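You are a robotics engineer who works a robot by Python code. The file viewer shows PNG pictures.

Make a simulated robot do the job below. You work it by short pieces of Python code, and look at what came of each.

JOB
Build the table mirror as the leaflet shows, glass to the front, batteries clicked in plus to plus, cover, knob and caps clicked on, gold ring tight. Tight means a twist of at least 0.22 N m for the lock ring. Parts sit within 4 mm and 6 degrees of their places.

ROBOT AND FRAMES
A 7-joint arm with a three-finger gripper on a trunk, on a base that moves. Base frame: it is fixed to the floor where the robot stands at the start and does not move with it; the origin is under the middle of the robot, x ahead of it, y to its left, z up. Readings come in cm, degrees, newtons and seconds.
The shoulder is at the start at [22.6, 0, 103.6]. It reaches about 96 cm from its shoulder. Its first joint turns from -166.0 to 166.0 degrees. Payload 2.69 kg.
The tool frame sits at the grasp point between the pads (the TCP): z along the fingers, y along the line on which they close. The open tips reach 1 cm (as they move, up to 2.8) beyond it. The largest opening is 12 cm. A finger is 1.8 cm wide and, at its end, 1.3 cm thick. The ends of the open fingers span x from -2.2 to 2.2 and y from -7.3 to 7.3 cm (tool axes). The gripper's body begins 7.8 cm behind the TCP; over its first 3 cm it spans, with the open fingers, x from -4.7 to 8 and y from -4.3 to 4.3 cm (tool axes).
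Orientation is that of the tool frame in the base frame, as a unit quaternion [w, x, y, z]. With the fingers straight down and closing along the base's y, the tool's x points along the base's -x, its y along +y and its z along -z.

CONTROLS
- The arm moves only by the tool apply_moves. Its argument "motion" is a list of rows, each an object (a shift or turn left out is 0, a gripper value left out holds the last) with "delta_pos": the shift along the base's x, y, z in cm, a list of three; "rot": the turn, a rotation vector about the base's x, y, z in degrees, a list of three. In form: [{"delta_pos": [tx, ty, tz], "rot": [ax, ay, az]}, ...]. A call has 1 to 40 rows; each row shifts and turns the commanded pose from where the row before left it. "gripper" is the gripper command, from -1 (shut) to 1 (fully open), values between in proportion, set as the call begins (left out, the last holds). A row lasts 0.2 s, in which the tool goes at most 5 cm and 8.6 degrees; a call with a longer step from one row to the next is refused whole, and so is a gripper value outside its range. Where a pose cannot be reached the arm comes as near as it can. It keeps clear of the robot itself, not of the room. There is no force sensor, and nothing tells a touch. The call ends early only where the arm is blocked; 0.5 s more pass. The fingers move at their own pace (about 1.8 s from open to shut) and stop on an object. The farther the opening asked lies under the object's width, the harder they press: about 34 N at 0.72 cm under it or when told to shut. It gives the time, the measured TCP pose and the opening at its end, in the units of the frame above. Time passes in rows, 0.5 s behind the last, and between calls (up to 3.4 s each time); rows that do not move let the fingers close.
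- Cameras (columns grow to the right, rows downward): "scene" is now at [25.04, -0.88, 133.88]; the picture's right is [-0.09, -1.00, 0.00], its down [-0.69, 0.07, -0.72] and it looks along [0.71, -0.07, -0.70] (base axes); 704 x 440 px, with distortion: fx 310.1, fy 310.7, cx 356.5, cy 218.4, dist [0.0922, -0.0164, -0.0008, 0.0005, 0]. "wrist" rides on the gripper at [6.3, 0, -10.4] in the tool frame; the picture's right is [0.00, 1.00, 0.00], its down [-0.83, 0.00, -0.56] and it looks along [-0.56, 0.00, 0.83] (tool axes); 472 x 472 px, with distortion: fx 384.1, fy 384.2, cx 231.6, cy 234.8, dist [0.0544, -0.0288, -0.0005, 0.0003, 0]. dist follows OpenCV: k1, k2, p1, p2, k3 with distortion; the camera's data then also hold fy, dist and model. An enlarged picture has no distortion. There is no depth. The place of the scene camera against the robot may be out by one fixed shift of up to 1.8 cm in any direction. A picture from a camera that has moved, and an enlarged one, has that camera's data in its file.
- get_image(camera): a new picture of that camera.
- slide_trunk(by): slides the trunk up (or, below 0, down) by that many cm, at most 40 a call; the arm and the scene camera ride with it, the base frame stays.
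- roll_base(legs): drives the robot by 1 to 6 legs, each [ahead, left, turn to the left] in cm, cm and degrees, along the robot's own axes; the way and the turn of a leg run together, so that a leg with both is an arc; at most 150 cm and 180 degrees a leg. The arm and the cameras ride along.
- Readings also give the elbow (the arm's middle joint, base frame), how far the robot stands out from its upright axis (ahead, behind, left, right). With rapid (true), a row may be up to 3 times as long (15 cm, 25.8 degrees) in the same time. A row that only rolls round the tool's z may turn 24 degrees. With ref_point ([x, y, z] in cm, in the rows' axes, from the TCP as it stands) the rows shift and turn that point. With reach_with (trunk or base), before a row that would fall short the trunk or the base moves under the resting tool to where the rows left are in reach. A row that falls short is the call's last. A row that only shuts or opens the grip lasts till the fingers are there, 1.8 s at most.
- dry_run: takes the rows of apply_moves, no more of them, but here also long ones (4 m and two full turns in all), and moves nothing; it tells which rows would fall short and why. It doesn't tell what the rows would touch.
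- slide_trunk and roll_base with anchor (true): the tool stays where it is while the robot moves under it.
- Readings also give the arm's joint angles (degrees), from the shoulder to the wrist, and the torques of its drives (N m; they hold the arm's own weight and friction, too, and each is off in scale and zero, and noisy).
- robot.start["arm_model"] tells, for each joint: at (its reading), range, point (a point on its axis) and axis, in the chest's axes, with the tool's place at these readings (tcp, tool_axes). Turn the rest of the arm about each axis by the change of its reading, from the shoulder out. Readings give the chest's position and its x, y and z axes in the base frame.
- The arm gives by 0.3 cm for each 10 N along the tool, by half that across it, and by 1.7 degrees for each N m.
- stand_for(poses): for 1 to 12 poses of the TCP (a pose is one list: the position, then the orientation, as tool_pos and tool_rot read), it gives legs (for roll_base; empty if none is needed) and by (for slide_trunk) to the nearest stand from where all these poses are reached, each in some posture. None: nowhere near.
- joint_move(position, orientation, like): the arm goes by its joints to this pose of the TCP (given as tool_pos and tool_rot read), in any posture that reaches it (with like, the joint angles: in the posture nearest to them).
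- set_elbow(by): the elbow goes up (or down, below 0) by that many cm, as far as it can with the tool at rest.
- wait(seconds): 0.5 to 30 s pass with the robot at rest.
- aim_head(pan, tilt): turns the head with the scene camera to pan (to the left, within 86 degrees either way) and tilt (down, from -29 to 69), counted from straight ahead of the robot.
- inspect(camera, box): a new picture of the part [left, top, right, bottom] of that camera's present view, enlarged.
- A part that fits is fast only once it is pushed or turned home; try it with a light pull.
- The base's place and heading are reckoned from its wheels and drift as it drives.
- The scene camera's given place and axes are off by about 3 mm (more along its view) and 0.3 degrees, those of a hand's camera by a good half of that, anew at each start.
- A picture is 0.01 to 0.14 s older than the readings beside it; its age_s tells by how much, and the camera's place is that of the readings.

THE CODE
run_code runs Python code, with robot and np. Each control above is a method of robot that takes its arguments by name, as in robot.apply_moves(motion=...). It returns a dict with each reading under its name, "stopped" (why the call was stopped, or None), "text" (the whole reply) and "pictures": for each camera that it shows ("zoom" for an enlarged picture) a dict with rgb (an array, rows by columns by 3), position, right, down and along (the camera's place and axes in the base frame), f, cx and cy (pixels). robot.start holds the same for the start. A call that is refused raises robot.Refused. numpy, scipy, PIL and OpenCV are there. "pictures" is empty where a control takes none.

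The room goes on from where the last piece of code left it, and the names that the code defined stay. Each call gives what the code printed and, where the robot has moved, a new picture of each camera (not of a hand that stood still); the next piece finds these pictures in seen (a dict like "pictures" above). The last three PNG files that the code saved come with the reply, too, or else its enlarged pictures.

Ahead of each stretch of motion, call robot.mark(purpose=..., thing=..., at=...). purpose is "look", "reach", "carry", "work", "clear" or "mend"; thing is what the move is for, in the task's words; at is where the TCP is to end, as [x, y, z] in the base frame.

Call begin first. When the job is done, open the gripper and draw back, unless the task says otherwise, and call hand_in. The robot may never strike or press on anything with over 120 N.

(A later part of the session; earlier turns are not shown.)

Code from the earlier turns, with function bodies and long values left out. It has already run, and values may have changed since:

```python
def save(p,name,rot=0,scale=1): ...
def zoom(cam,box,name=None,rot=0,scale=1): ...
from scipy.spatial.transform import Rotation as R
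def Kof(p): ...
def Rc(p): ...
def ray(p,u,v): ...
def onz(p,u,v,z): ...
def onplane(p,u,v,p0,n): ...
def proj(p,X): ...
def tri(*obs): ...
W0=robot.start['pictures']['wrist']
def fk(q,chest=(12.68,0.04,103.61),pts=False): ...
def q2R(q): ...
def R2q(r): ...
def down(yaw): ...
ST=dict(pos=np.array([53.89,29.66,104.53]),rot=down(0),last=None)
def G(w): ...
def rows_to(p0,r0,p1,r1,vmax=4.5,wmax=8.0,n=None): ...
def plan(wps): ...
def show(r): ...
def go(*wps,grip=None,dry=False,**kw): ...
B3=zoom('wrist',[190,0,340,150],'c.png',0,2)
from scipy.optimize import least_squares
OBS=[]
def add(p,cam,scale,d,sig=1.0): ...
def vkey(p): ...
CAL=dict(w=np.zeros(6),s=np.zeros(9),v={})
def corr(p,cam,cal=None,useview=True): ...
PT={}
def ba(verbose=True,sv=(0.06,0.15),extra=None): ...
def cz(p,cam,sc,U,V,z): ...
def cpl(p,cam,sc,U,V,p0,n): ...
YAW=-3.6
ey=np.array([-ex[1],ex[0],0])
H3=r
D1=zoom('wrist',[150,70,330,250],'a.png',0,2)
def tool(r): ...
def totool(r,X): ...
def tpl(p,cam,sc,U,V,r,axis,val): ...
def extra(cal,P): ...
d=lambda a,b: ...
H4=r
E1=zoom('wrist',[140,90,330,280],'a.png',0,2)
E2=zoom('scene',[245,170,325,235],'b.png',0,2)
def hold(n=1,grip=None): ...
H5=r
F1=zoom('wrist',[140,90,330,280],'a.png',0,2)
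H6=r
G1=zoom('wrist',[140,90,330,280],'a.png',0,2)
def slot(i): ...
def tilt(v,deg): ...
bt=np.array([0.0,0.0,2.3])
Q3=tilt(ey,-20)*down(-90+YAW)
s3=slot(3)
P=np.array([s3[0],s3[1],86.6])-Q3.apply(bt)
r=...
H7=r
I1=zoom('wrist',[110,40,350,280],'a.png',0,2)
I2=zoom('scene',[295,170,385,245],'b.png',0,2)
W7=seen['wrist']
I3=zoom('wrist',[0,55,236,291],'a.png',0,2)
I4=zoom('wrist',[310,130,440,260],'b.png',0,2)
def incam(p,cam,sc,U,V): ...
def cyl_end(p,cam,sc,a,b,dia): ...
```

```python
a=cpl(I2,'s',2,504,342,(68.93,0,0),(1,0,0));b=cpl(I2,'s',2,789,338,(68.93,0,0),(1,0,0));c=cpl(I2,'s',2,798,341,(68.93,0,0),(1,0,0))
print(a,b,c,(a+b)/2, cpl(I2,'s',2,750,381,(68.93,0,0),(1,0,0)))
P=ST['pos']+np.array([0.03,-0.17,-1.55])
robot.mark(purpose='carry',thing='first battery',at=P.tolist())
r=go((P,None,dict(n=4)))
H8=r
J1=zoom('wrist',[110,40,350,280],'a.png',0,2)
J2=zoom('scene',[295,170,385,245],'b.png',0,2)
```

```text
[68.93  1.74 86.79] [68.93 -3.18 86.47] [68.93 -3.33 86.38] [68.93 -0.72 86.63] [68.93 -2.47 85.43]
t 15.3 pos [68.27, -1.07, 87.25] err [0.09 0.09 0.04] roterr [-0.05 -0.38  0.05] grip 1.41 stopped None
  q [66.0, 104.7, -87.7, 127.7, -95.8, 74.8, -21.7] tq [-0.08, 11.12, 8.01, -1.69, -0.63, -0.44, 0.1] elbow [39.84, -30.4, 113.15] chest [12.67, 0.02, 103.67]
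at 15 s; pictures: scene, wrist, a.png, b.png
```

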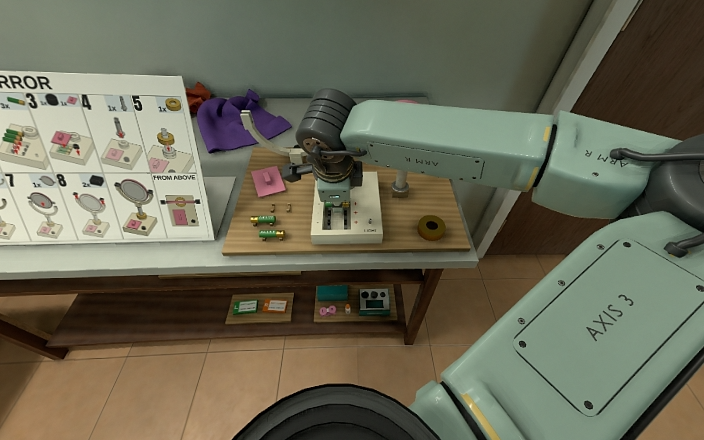

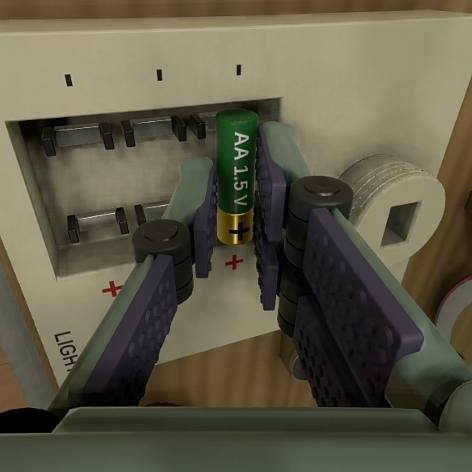

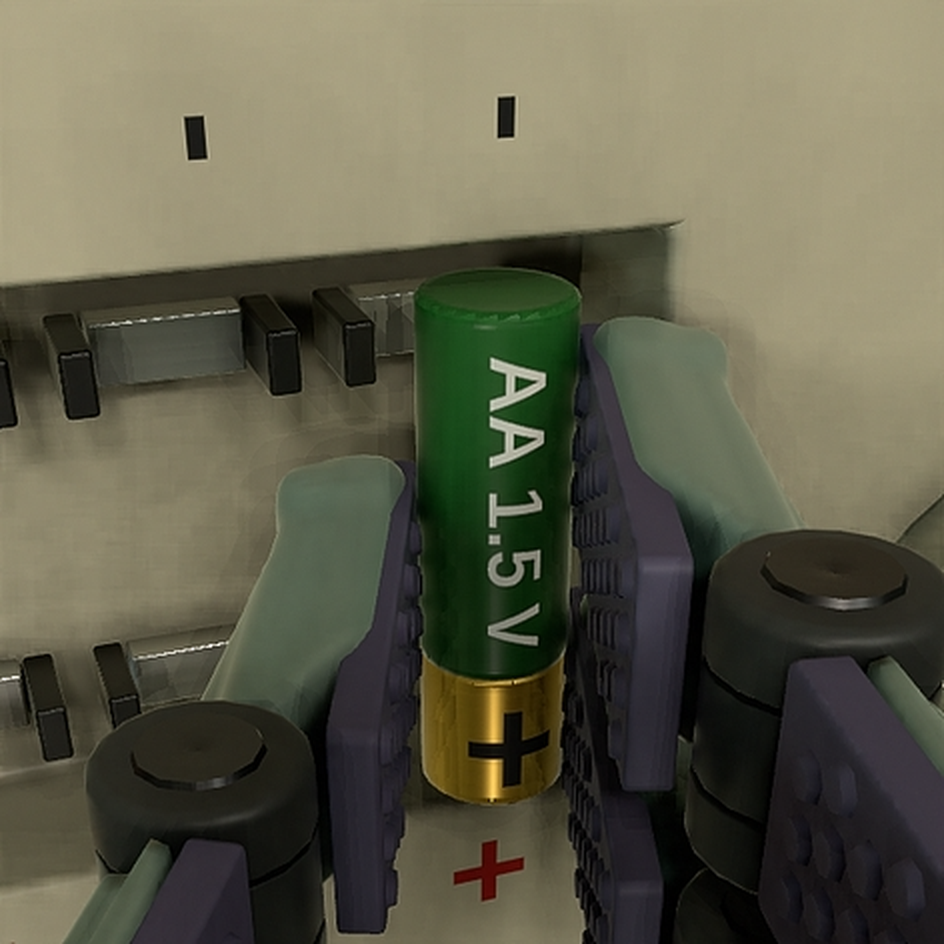

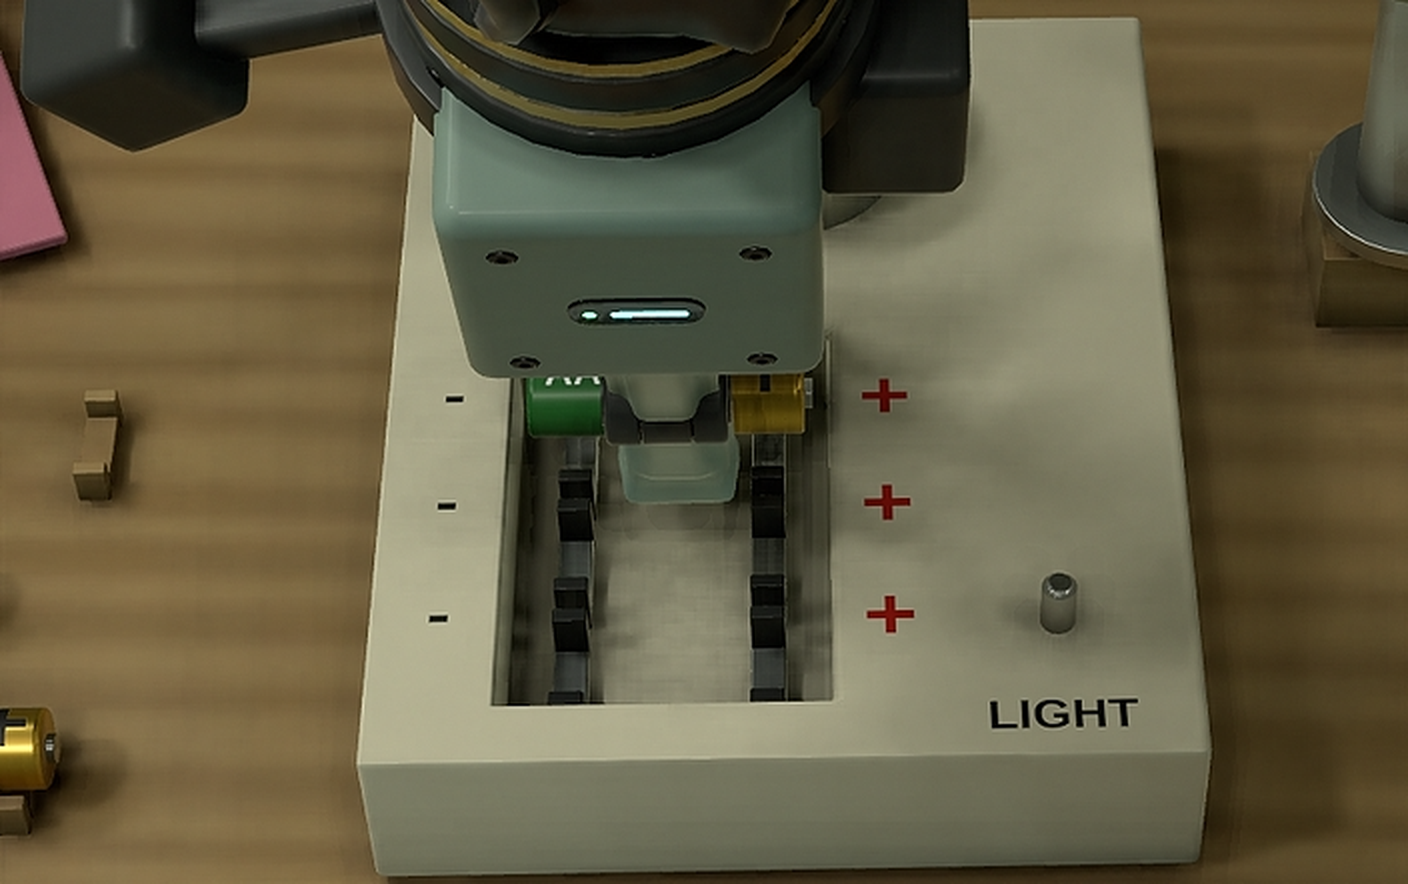

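```python
robot.mark(purpose='clear',thing='first battery',at=ST['pos'].tolist())
r=hold(1,grip=2.0)
J3=zoom('wrist',[110,40,350,280],'a.png',0,2)
J4=zoom('scene',[295,170,385,245],'b.png',0,2)
```

```text
t 15.9 pos [68.27, -1.07, 87.24] err [0.09 0.09 0.03] roterr [ 0.04 -0.3   0.07] grip 2.02 stopped None
  q [66.0, 104.7, -87.7, 127.7, -95.8, 74.8, -21.7] tq [-0.31, 11.9, 7.5, -1.52, -0.5, -0.29, 0.05] elbow [39.95, -30.32, 112.72] chest [12.67, 0.02, 103.67]
at 16 s; pictures: scene, wrist, a.png, b.png
```

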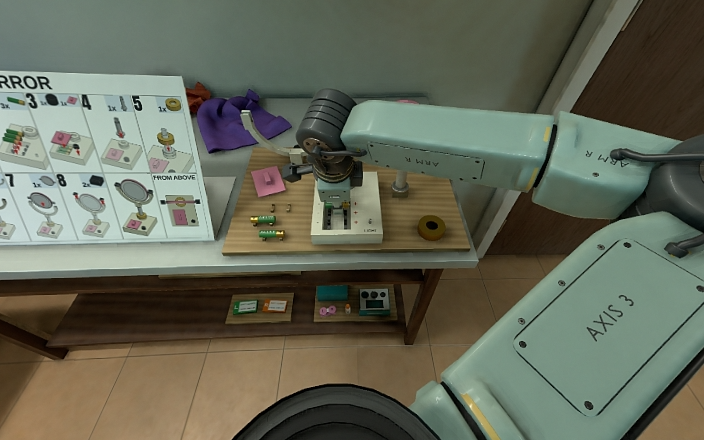

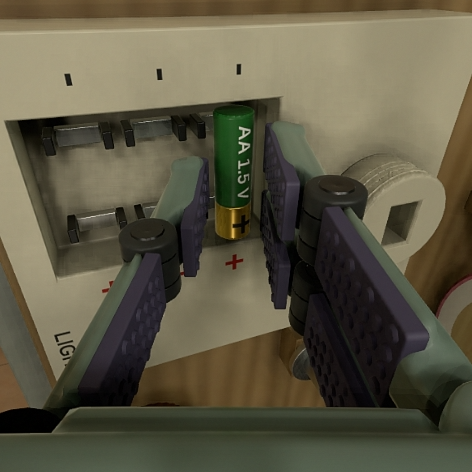

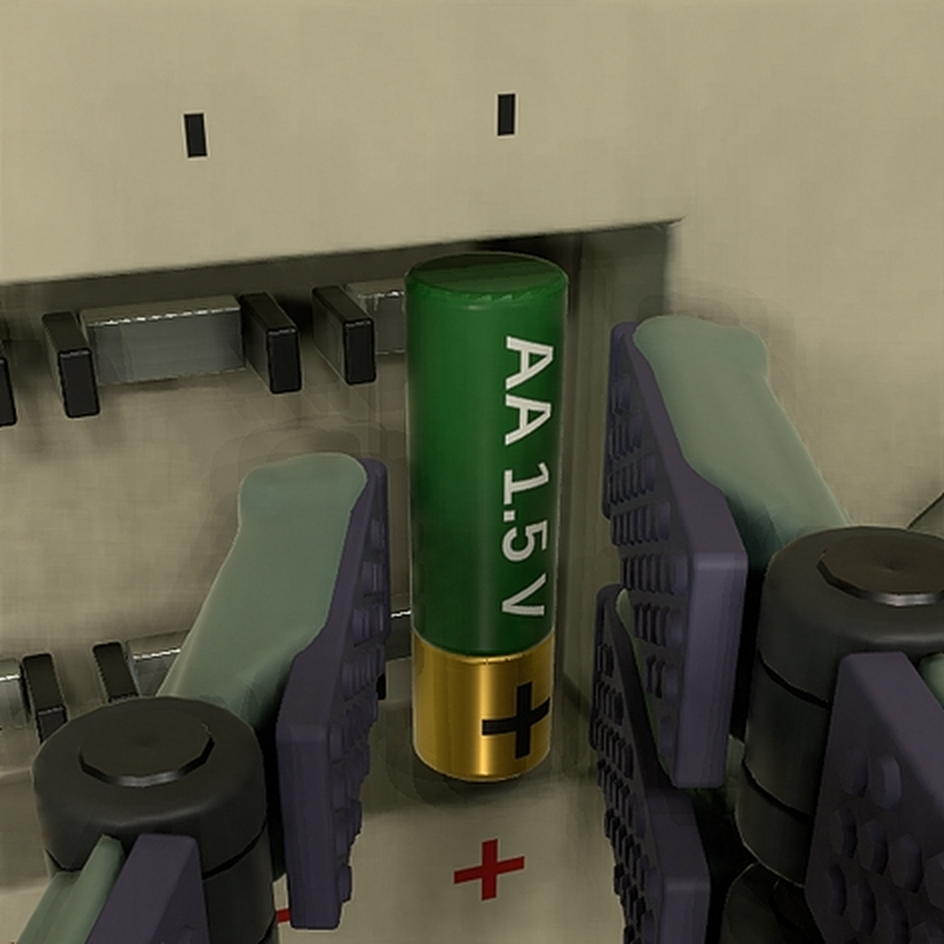

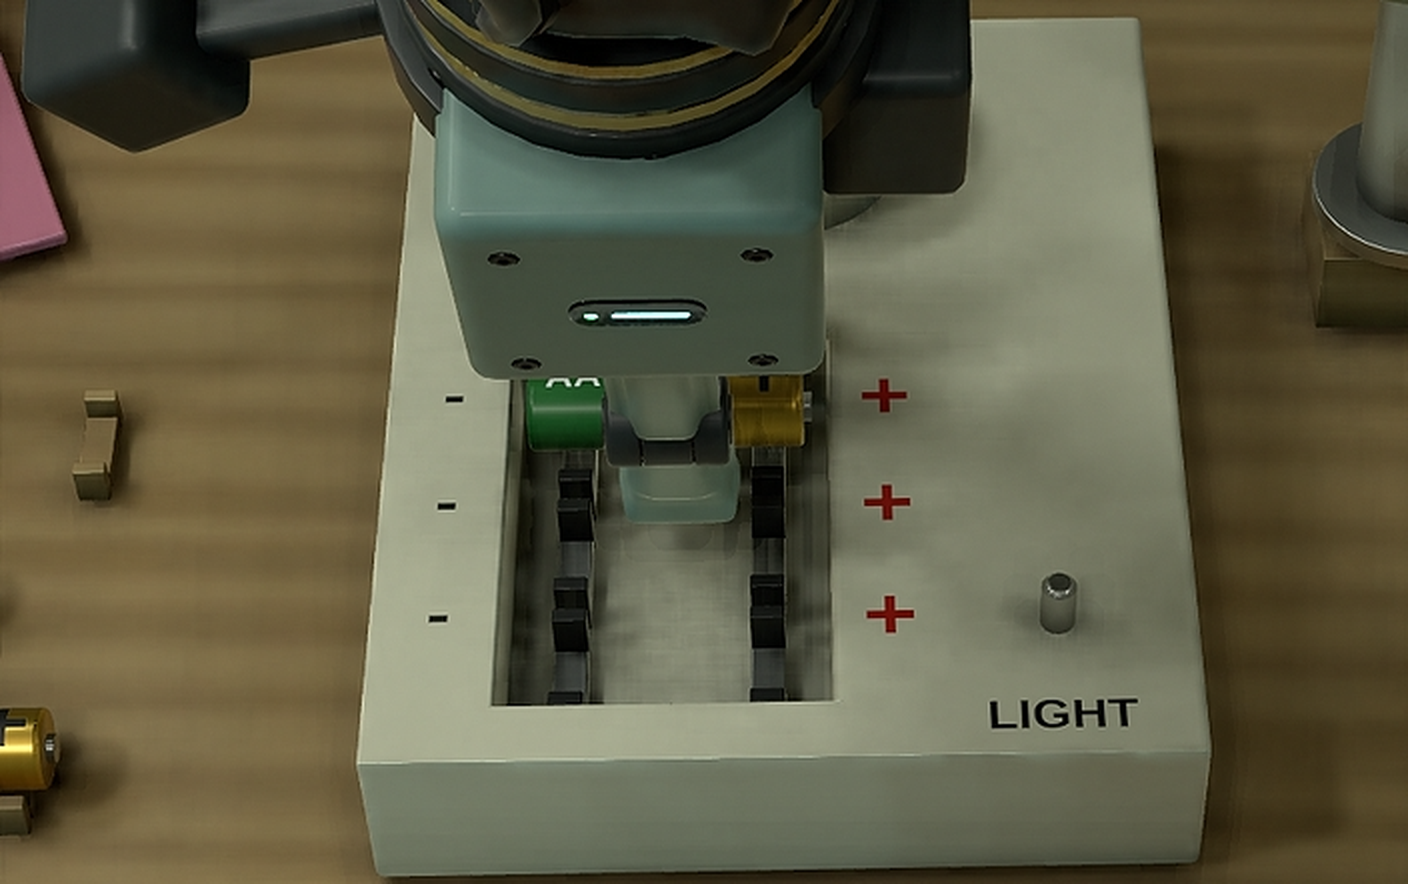

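```python
def pnp(p,cam,sc,d,sv=(0.08,0.2),PTS=None):
    PTS=PTS or PT
    X=np.array([PTS[n] for n in d]);uv=(np.array(list(d.values()),float)+.5)/sc-.5;k=vkey(p)
    def f(x):
        CAL['v'][k]=x; return np.r_[(proj(corr(p,cam),X)-uv).ravel(),x/np.repeat(sv,3)]
    s=least_squares(f,np.zeros(6));CAL['v'][k]=s.x;print('pnp',s.x,'rms',np.sqrt(np.mean(s.fun[:-6]**2)))
pnp(J3,'w',2,dict(M2=(195,135),M3=(506,114),P3=(489,870),bayBL=(685,218),jm3=(80,383),jm4=(285,361),jm5=(359,351),jp2=(51,733)))
for dia in (1.42,1.45):
    e1=cyl_end(J3,'w',2,(406,279),(568,277),dia);e2=cyl_end(J3,'w',2,(413,748),(550,748),dia)
    print(dia,e1,e2,(e1+e2)/2,np.linalg.norm(e1-e2))
pnp(J1,'w',2,dict(M2=(195.5,137),M3=(506,116),P3=(489,871),bayBL=(685,220),jm3=(80,385),jm4=(285,363),jm5=(359,353),jp2=(53,735)))
for dia in (1.42,1.45):
    e1=cyl_end(J1,'w',2,(414,297),(582,297),dia);e2=cyl_end(J1,'w',2,(422,771),(562,771),dia)
    print(dia,e1,e2,(e1+e2)/2,np.linalg.norm(e1-e2))
```

```text
pnp [-0.11  0.01  0.07 -0.1   0.12  0.  ] rms 0.41338726408693993
1.42 [69.27  1.32 84.48] [68.88 -3.42 84.72] [69.07 -1.05 84.6 ] 4.766053116206326
1.45 [69.36  1.23 84.21] [68.96 -3.61 84.46] [69.16 -1.19 84.34] 4.86674437922477
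pnp [-0.11  0.03  0.07 -0.06  0.11 -0.02] rms 0.310934660707946
1.42 [69.16  1.35 85.04] [68.83 -3.41 85.14] [69.   -1.03 85.09] 4.773588461248696
1.45 [69.25  1.26 84.79] [68.92 -3.6  84.89] [69.09 -1.17 84.84] 4.874438921697614
at 16 s; pictures: none, as the robot has not moved
```

```python
QD=down(-90+YAW)
robot.mark(purpose='reach',thing='first battery, to press it home',at=[68.93,-1.03,88.7])
r=go((ST['pos']+np.array([0,0,1.1]),tilt(ey,-14)*QD),([68.93,-1.03,88.7],QD,dict(n=2)))
H9=r
K1=zoom('wrist',[110,40,350,280],'a.png',0,2)
K2=zoom('scene',[295,170,385,245],'b.png',0,2)
```

```text
t 17.1 pos [69.02, -1.05, 88.59] err [ 0.09 -0.02 -0.11] roterr [0.01 0.32 0.28] grip 2.02 stopped None
  q [57.3, 105.0, -87.8, 109.5, -74.9, 87.2, -34.4] tq [0.2, 13.83, 8.64, -1.85, 0.06, -0.14, 0.01] elbow [44.55, -27.25, 113.15] chest [12.66, 0.02, 103.67]
at 17 s; pictures: scene, wrist, a.png, b.png
```

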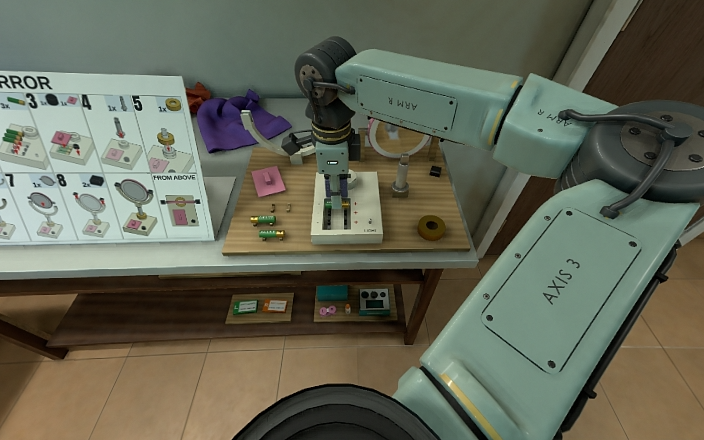

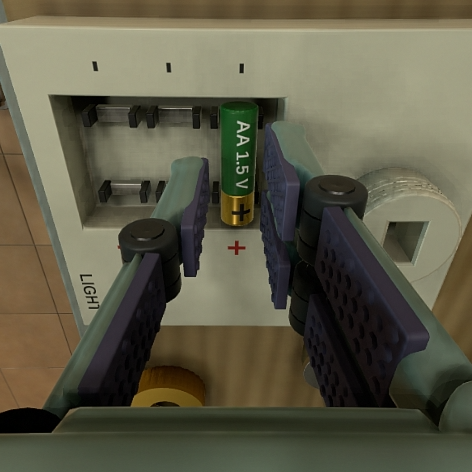

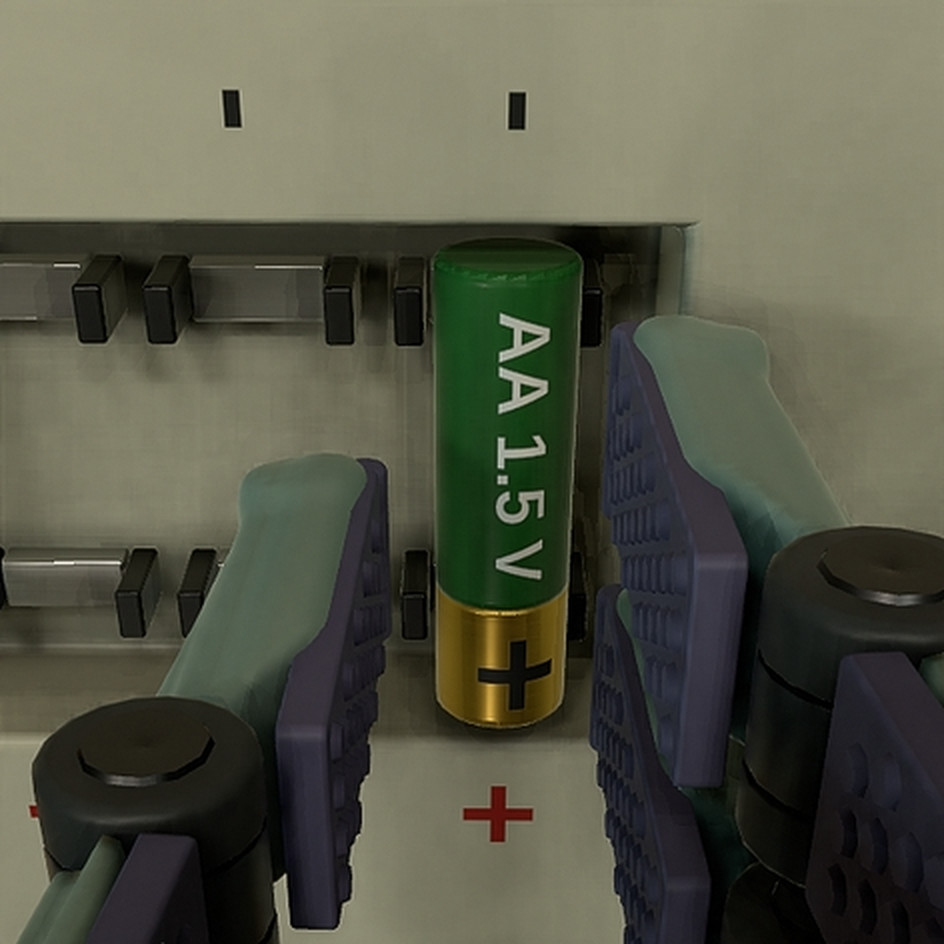

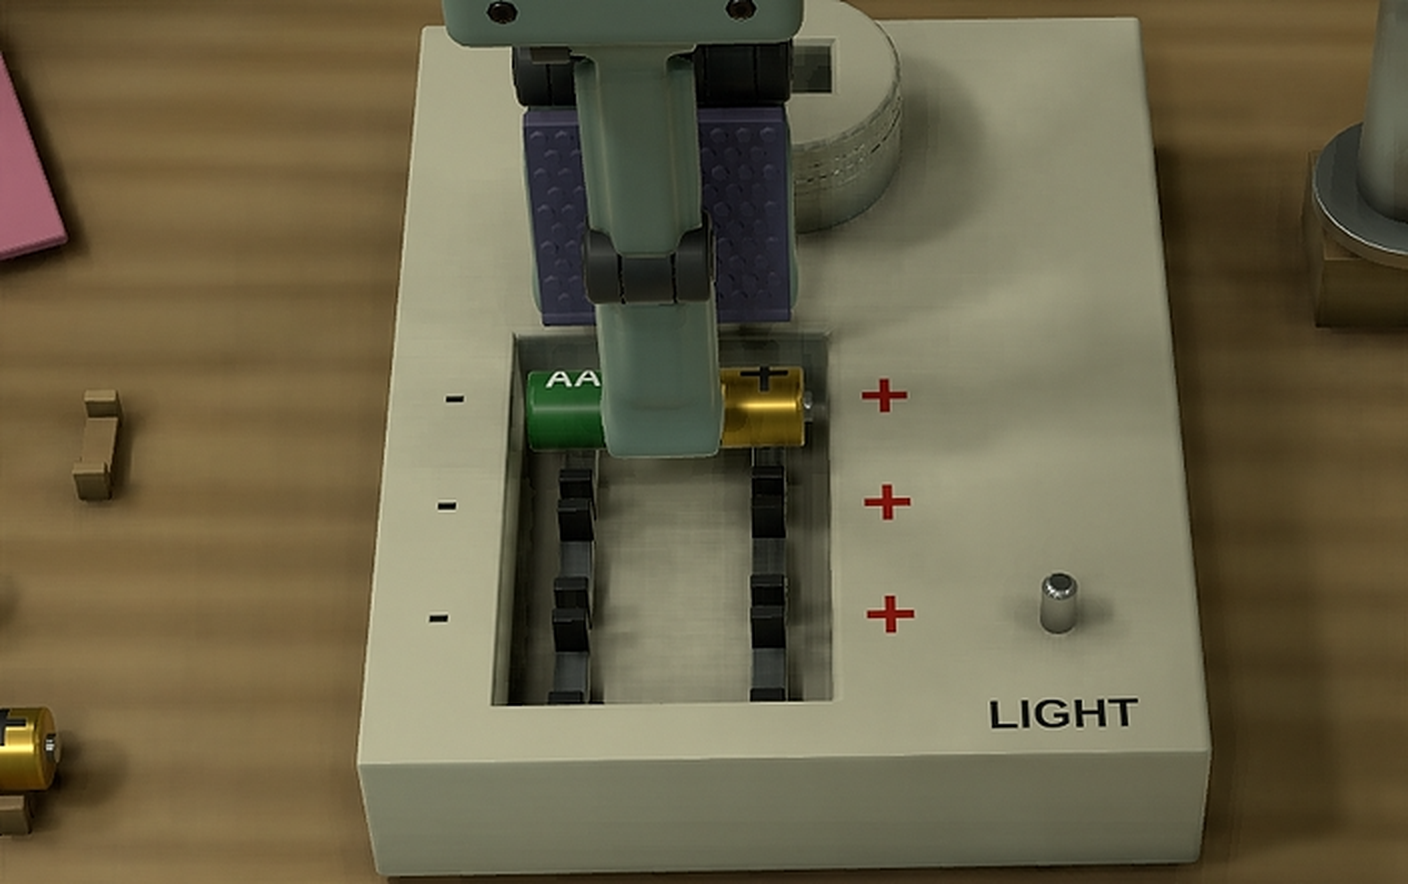

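```python
robot.mark(purpose='work',thing='first battery',at=[68.9,-1.03,87.3])
r=go(([68.9,-1.03,88.5],None,dict(n=2)),([68.9,-1.03,86.7],None,dict(n=7)),grip=0)
H10=r
L1=zoom('wrist',[110,40,350,280],'a.png',0,2)
L2=zoom('scene',[295,170,385,245],'b.png',0,2)
```

```text
t 19.0 pos [69.01, -1.08, 87.37] err [ 0.11 -0.05  0.67] roterr [-0.02 -0.49  0.28] grip 0.0 stopped None
  q [57.4, 104.1, -89.1, 110.4, -76.9, 85.7, -33.9] tq [-0.84, 9.2, 2.16, -0.01, -0.02, -0.61, 0.07] elbow [44.43, -27.62, 112.61] chest [12.53, 0.02, 103.65]
at 19 s; pictures: scene, wrist, a.png, b.png
```

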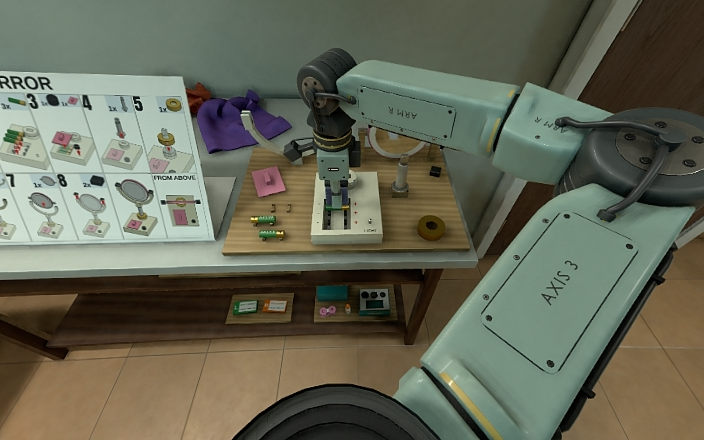

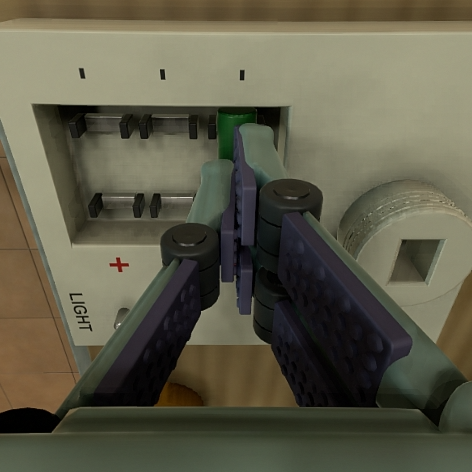

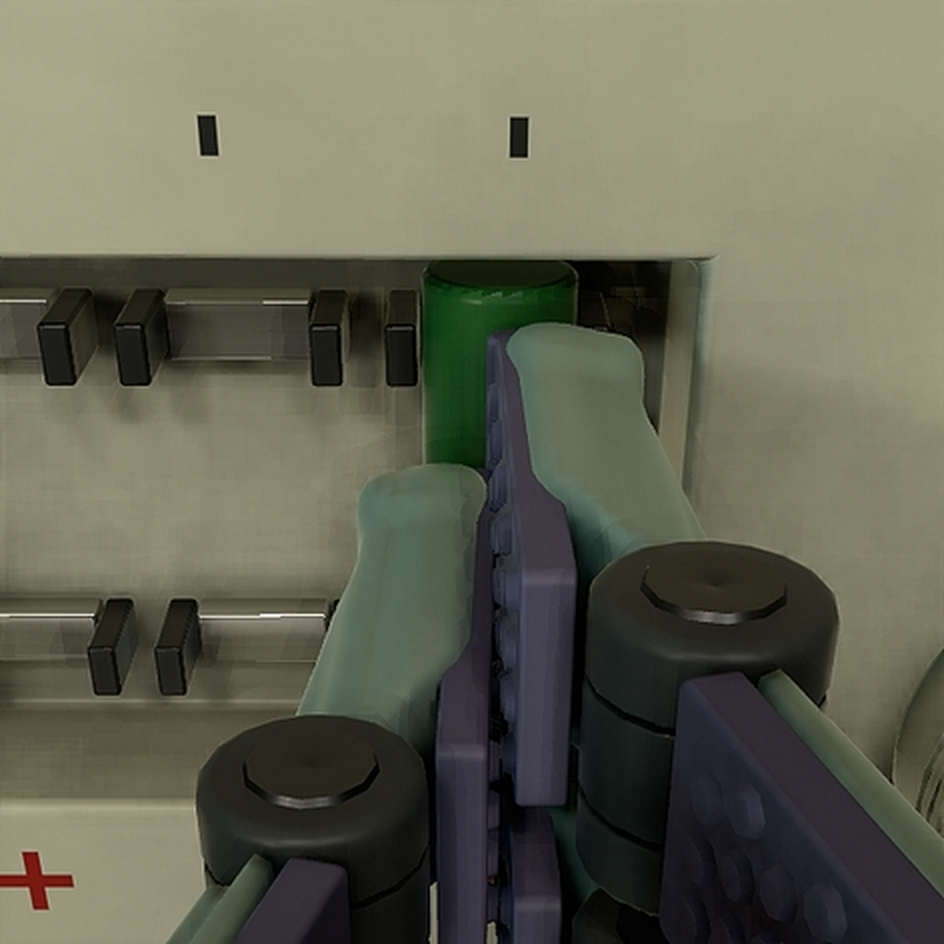

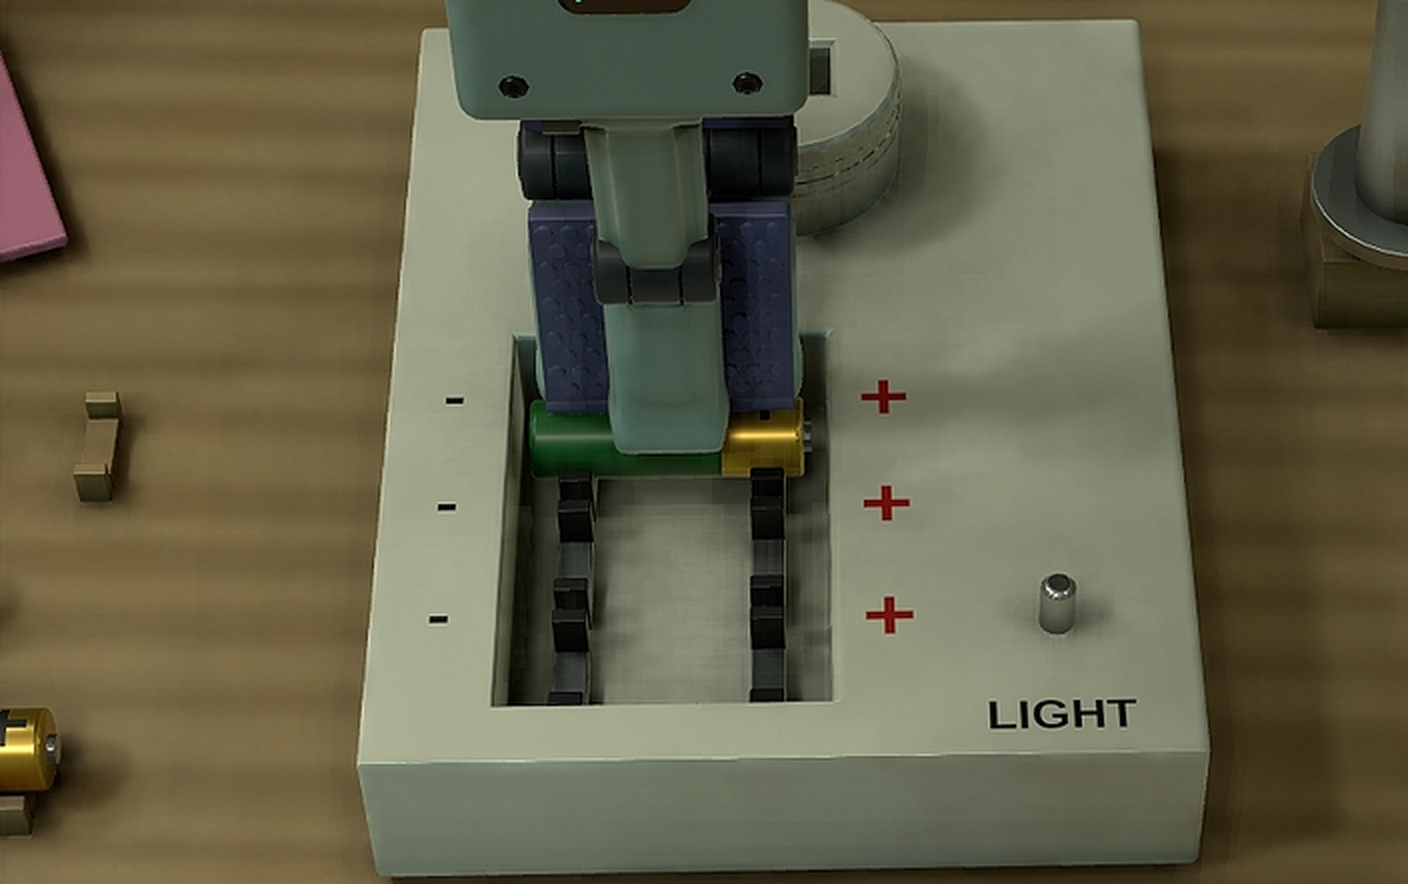

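```python
def trz(*obs):
    return tri(*[(corr(p,c),(U+.5)/s-.5,(V+.5)/s-.5) for p,c,s,U,V in obs])
print('rest top',trz((D1,'w',2,331,182),(E1,'w',2,353,210),(E2,'s',2,523,542),(B3,'w',2,717,198)))
for n,pts in dict(b1=[(74,30),(200,36),(65,482),(181,488)],b3=[(752,130),(876,138),(685,572),(799,580)]).items():
    X=np.array([cz(B3,'w',2,*p,82.61) for p in pts]);print(n,X.mean(0),np.linalg.norm(X[0]-X[1]))
robot.mark(purpose='reach',thing='second battery',at=[64.1,12.25,87.0])
r=go(([68.9,-1.03,89.0],None,dict(n=2)),([67,5,89.8],None,dict(n=2)),([64.15,11.5,88.6],None,dict(n=2)),([64.1,12.25,87.0],None,dict(n=2)),grip=2.2)
H11=r
M1_=zoom('wrist',[140,70,330,260],'a.png',0,2)
M2_=zoom('scene',[295,170,385,245],'b.png',0,2)
```

```text
rest top (array([70.83, 13.08, 82.36]), array([0.04, 0.01, 0.04, 0.02]))
b1 [64.08 12.32 82.61] 1.3859443445312425
b3 [71.65 11.35 82.61] 1.4010199058577786
t 21.1 pos [64.25, 12.37, 86.77] err [ 0.15  0.12 -0.23] roterr [0.   0.   0.11] grip 2.19 stopped None
  q [42.8, 106.4, -89.8, 116.5, -75.1, 83.0, -13.8] tq [0.05, 13.11, 8.2, -1.44, -0.02, -0.21, 0.03] elbow [50.37, -20.82, 113.68] chest [12.6, -0.02, 103.66]
at 21 s; pictures: scene, wrist, a.png, b.png
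```

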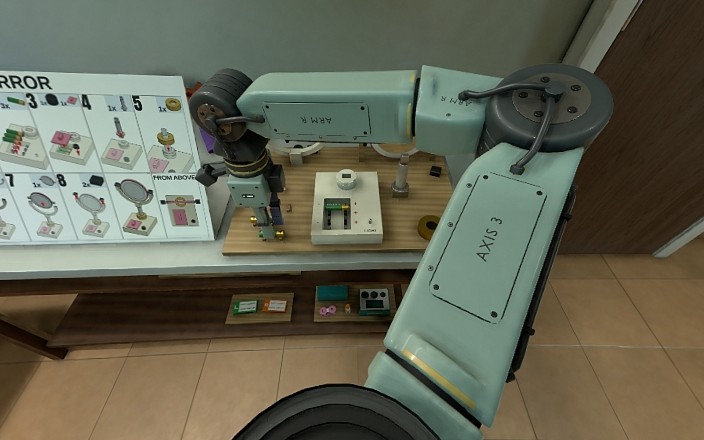

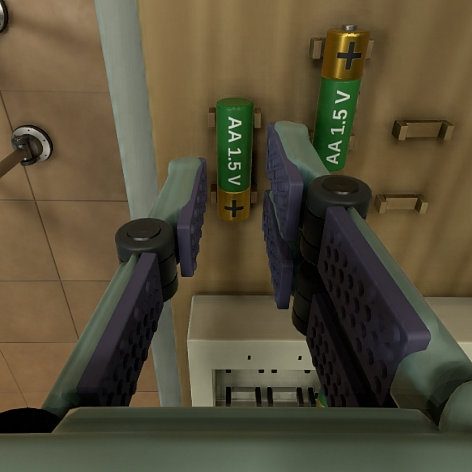

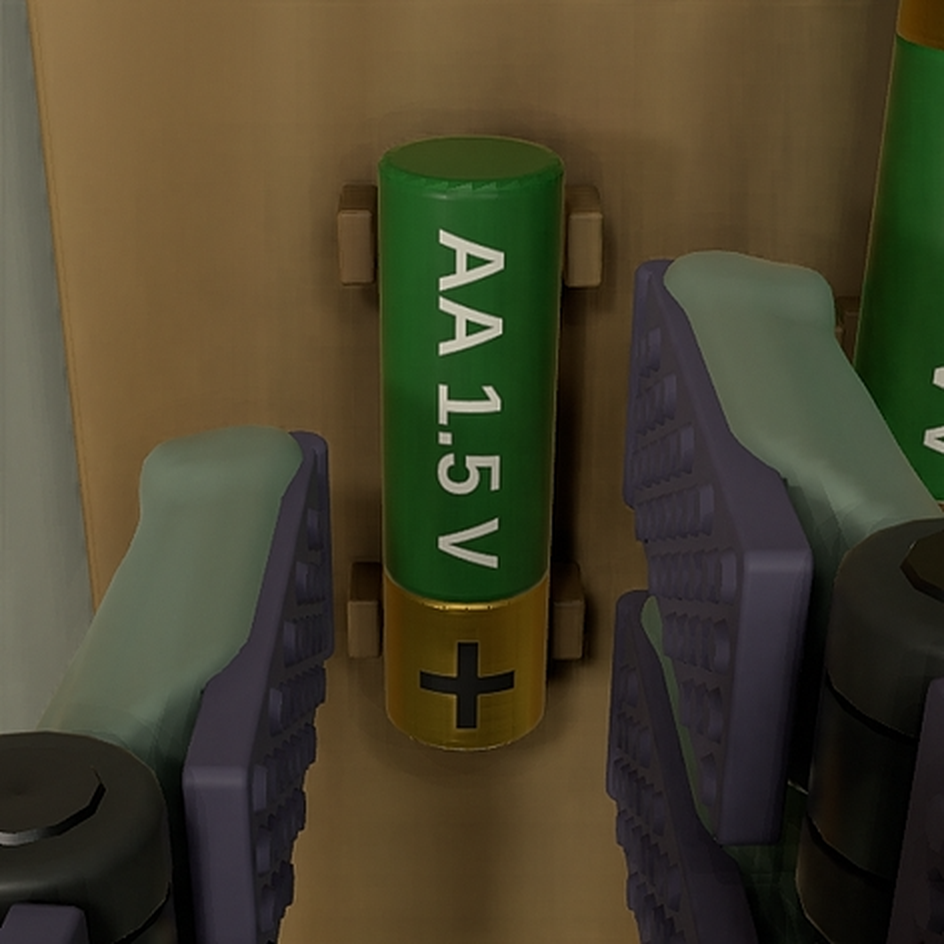

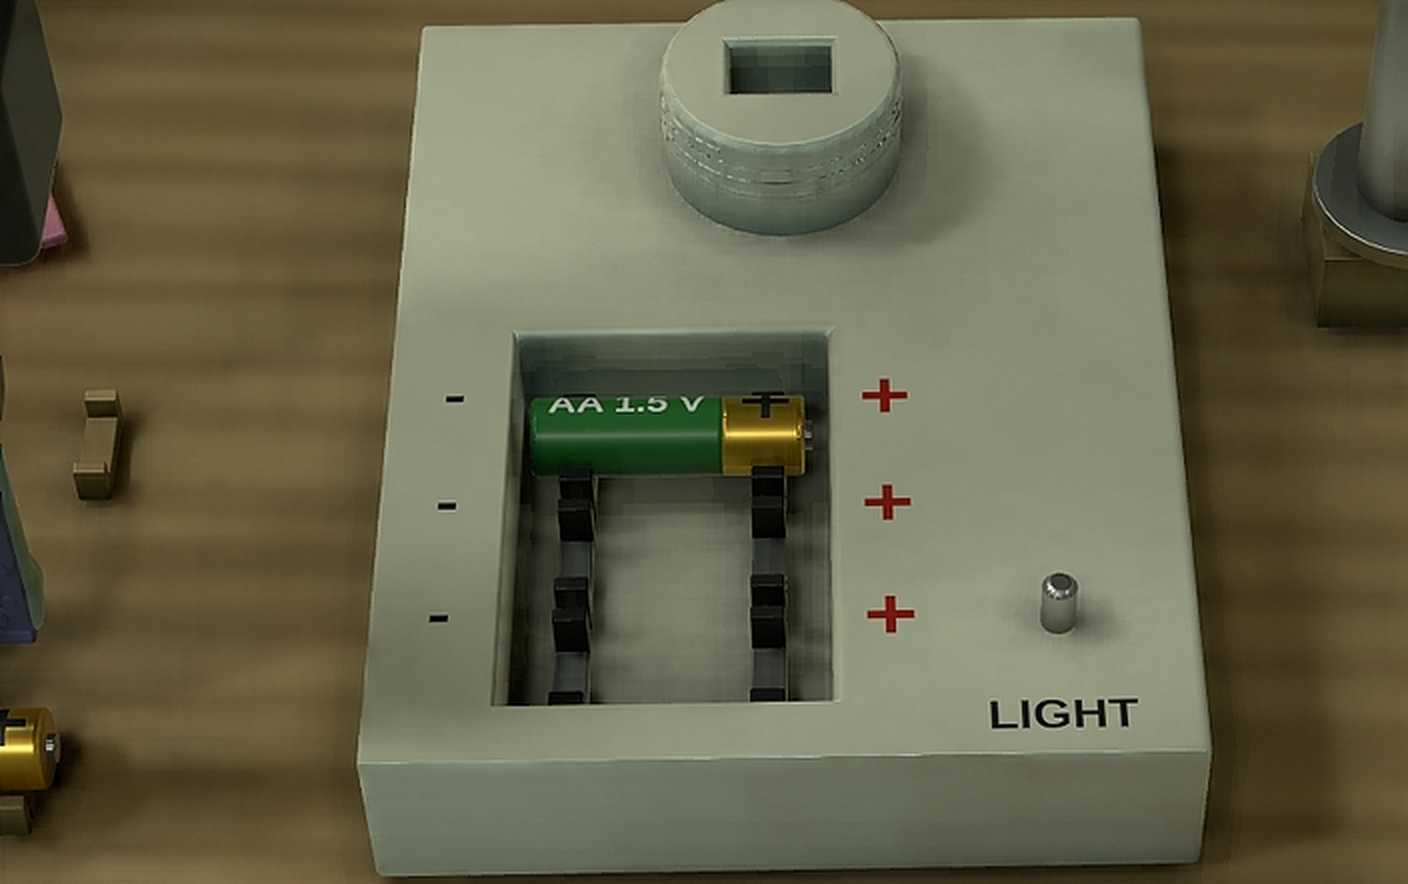

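```python
prs=[(robot.start,W0),(H3,D1),(H4,E1),(H5,F1),(H6,G1),(H7,I1),(H8,J1),(H9,K1),(H10,L1),(H11,M1_)]
ps=np.array([totool(h,p['position']) for h,p in prs]);al=np.array([tool(h)[1].inv().apply(p['along']) for h,p in prs])
print(ps.mean(0),ps.std(0),np.degrees(np.arctan2(-al[:,0],al[:,2])),np.degrees(al[:,1]))
ANG=np.arctan2(-al[:,0].mean(),al[:,2].mean());print(np.degrees(ANG))
NOMP=np.array([ps.mean(0)[0],0,ps.mean(0)[2]]);NOMR=np.array([[0,1,0],[-np.cos(ANG),0,-np.sin(ANG)],[-np.sin(ANG),0,np.cos(ANG)]]).T
def wcam(p):
    q=dict(p);q['position']=NOMP;q['right'],q['down'],q['along']=NOMR.T
    return corr(q,'w',useview=False)
def uv(sc,U,V): return (U+.5)/sc-.5,(V+.5)/sc-.5
def wpl(p,sc,U,V,axis,val):
    n=np.eye(3)[axis];return onplane(wcam(p),*uv(sc,U,V),n*val,n)
def wcyl(p,sc,a,b,dia):
    q=wcam(p);o,d1=ray(q,*uv(sc,*a));_,d2=ray(q,*uv(sc,*b))
    h=np.arccos(d1@d2)/2;m=(d1+d2)/np.linalg.norm(d1+d2);return o+m*dia/2/np.sin(h)
def toolfromcam(p):
    a=corr(p,'w');b=wcam(p);Q=Rc(a)@Rc(b).T;return a['position']-Q@b['position'],R.from_matrix(Q)
for n,U,x in (('s near',(263,460),.9),('s far',(271,688),-.9),('A near',(651,280),2.2),('A far',(637,528),.4),('B near',(626,627),-.4),('B far',(616,835),-2.2)):
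    print(n,wpl(D1,2,*U,2,2.7))
for P_,pts in ((M1_,((379,162),(565,162),(386,712),(546,712))),(G1,((374,131),(585,131),(385,732),(561,732)))):
    e1=wcyl(P_,2,pts[0],pts[1],1.42);e2=wcyl(P_,2,pts[2],pts[3],1.42);print(e1,e2,(e1+e2)/2)
print(toolfromcam(M1_)[0],ST['pos'],H11['tool_pos'])
```

```text
[  6.27  -0.09 -10.4 ] [0.05 0.07 0.08] [33.69 33.76 33.67 33.79 33.76 33.7  33.74 33.72 33.82 33.82] [0.14 0.14 0.13 0.25 0.21 0.31 0.04 0.06 0.03 0.19]
33.74784704363607
s near [ 0.89 -1.29  2.7 ]
s far [-0.92 -1.32  2.7 ]
A near [2.16 1.34 2.7 ]
A far [0.38 1.35 2.7 ]
B near [-0.41  1.31  2.7 ]
B far [-2.23  1.33  2.7 ]
[ 2.43 -0.01  4.35] [-2.28 -0.04  4.07] [ 0.08 -0.03  4.21]
[2.52 0.03 2.33] [-2.29  0.01  2.2 ] [0.11 0.02 2.27]
[64.05 12.32 86.76] [64.1  12.25 87.  ] [64.25, 12.37, 86.77]
at 21 s; pictures: none, as the robot has not moved
```

```python
Qp=tilt(ey,-12)*QD
P=ST['pos']+QD.apply([0.08,-0.03,4.21])-Qp.apply([0.08,0,2.34]);print(P)
robot.mark(purpose='reach',thing='second battery',at=P.tolist())
r=go((P,Qp,dict(n=4)))
r=hold(1,grip=1.0)
H12=r
N1=zoom('wrist',[140,70,330,260],'a.png',0,2)
```

```text
[63.58 12.28 85.08]
t 22.2 pos [63.65, 12.43, 84.9] err [ 0.07  0.15 -0.18] roterr [-0.28 -0.02  0.06] grip 2.19 stopped None
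  q [44.6, 108.4, -92.0, 126.6, -88.4, 76.6, -3.6] tq [-0.51, 11.99, 7.74, -1.83, -0.23, -0.15, -0.02] elbow [49.26, -21.4, 114.8] chest [12.6, -0.01, 103.66]
t 23.2 pos [63.66, 12.43, 84.9] err [ 0.08  0.15 -0.18] roterr [-0.28 -0.02  0.06] grip 1.44 stopped None
  q [44.6, 108.4, -92.1, 126.6, -88.4, 76.6, -3.6] tq [-0.12, 12.15, 7.09, -1.82, -0.34, -0.13, -0.01] elbow [49.26, -21.4, 114.8] chest [12.6, -0.02, 103.66]
at 23 s; pictures: scene, wrist, a.png
```

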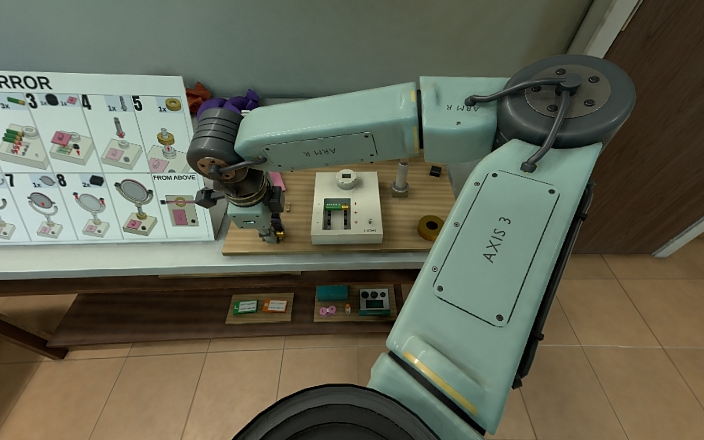

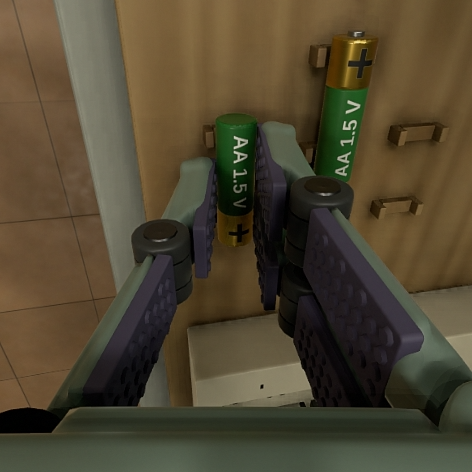

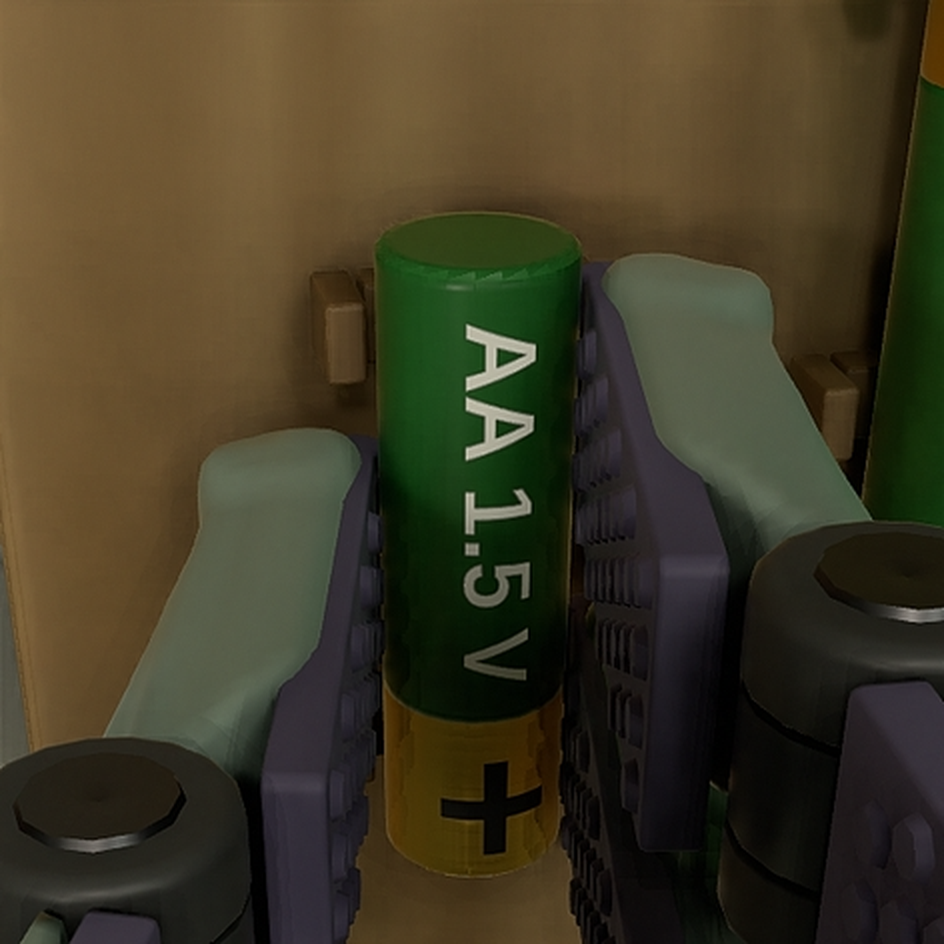

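```python
ST['pos']=ST['pos']+np.array([0.02,0.1,-0.2])
e1=wcyl(N1,2,(375,251),(582,251),1.42);e2=wcyl(N1,2,(386,838),(561,838),1.42);bt=(e1+e2)/2;print(bt)
bt=np.array([bt[0]-0.03,0,bt[2]])
Q1=tilt(ey,8)*QD
s1=slot(1);P=np.array([s1[0],s1[1]+0.03,86.5])-Q1.apply(bt);print(P)
robot.mark(purpose='carry',thing='second battery',at=P.tolist())
r=go((ST['pos']+[0,0,1.8],None,dict(n=2)),([63.8,9.5,89.2],tilt(ey,-6)*QD),(P+[0,2,0.6],tilt(ey,5)*QD,dict(n=2)),(P,Q1,dict(n=2)))
H13=r
O1=zoom('wrist',[150,40,400,290],'a.png',0,2)
O2=zoom('scene',[295,170,385,245],'b.png',0,2)
```

```text
[-0.03  0.02  2.37]
[64.3  -0.65 88.85]
t 25.1 pos [64.37, -0.76, 88.88] err [ 0.07 -0.11  0.03] roterr [-0.08 -0.05  0.11] grip 1.44 stopped None
  q [58.9, 104.7, -87.0, 112.6, -68.6, 91.4, -32.8] tq [0.19, 13.99, 7.6, -1.83, 0.18, 0.11, -0.02] elbow [43.56, -27.89, 113.22] chest [12.58, 0.03, 103.84]
at 25 s; pictures: scene, wrist, a.png, b.png
```

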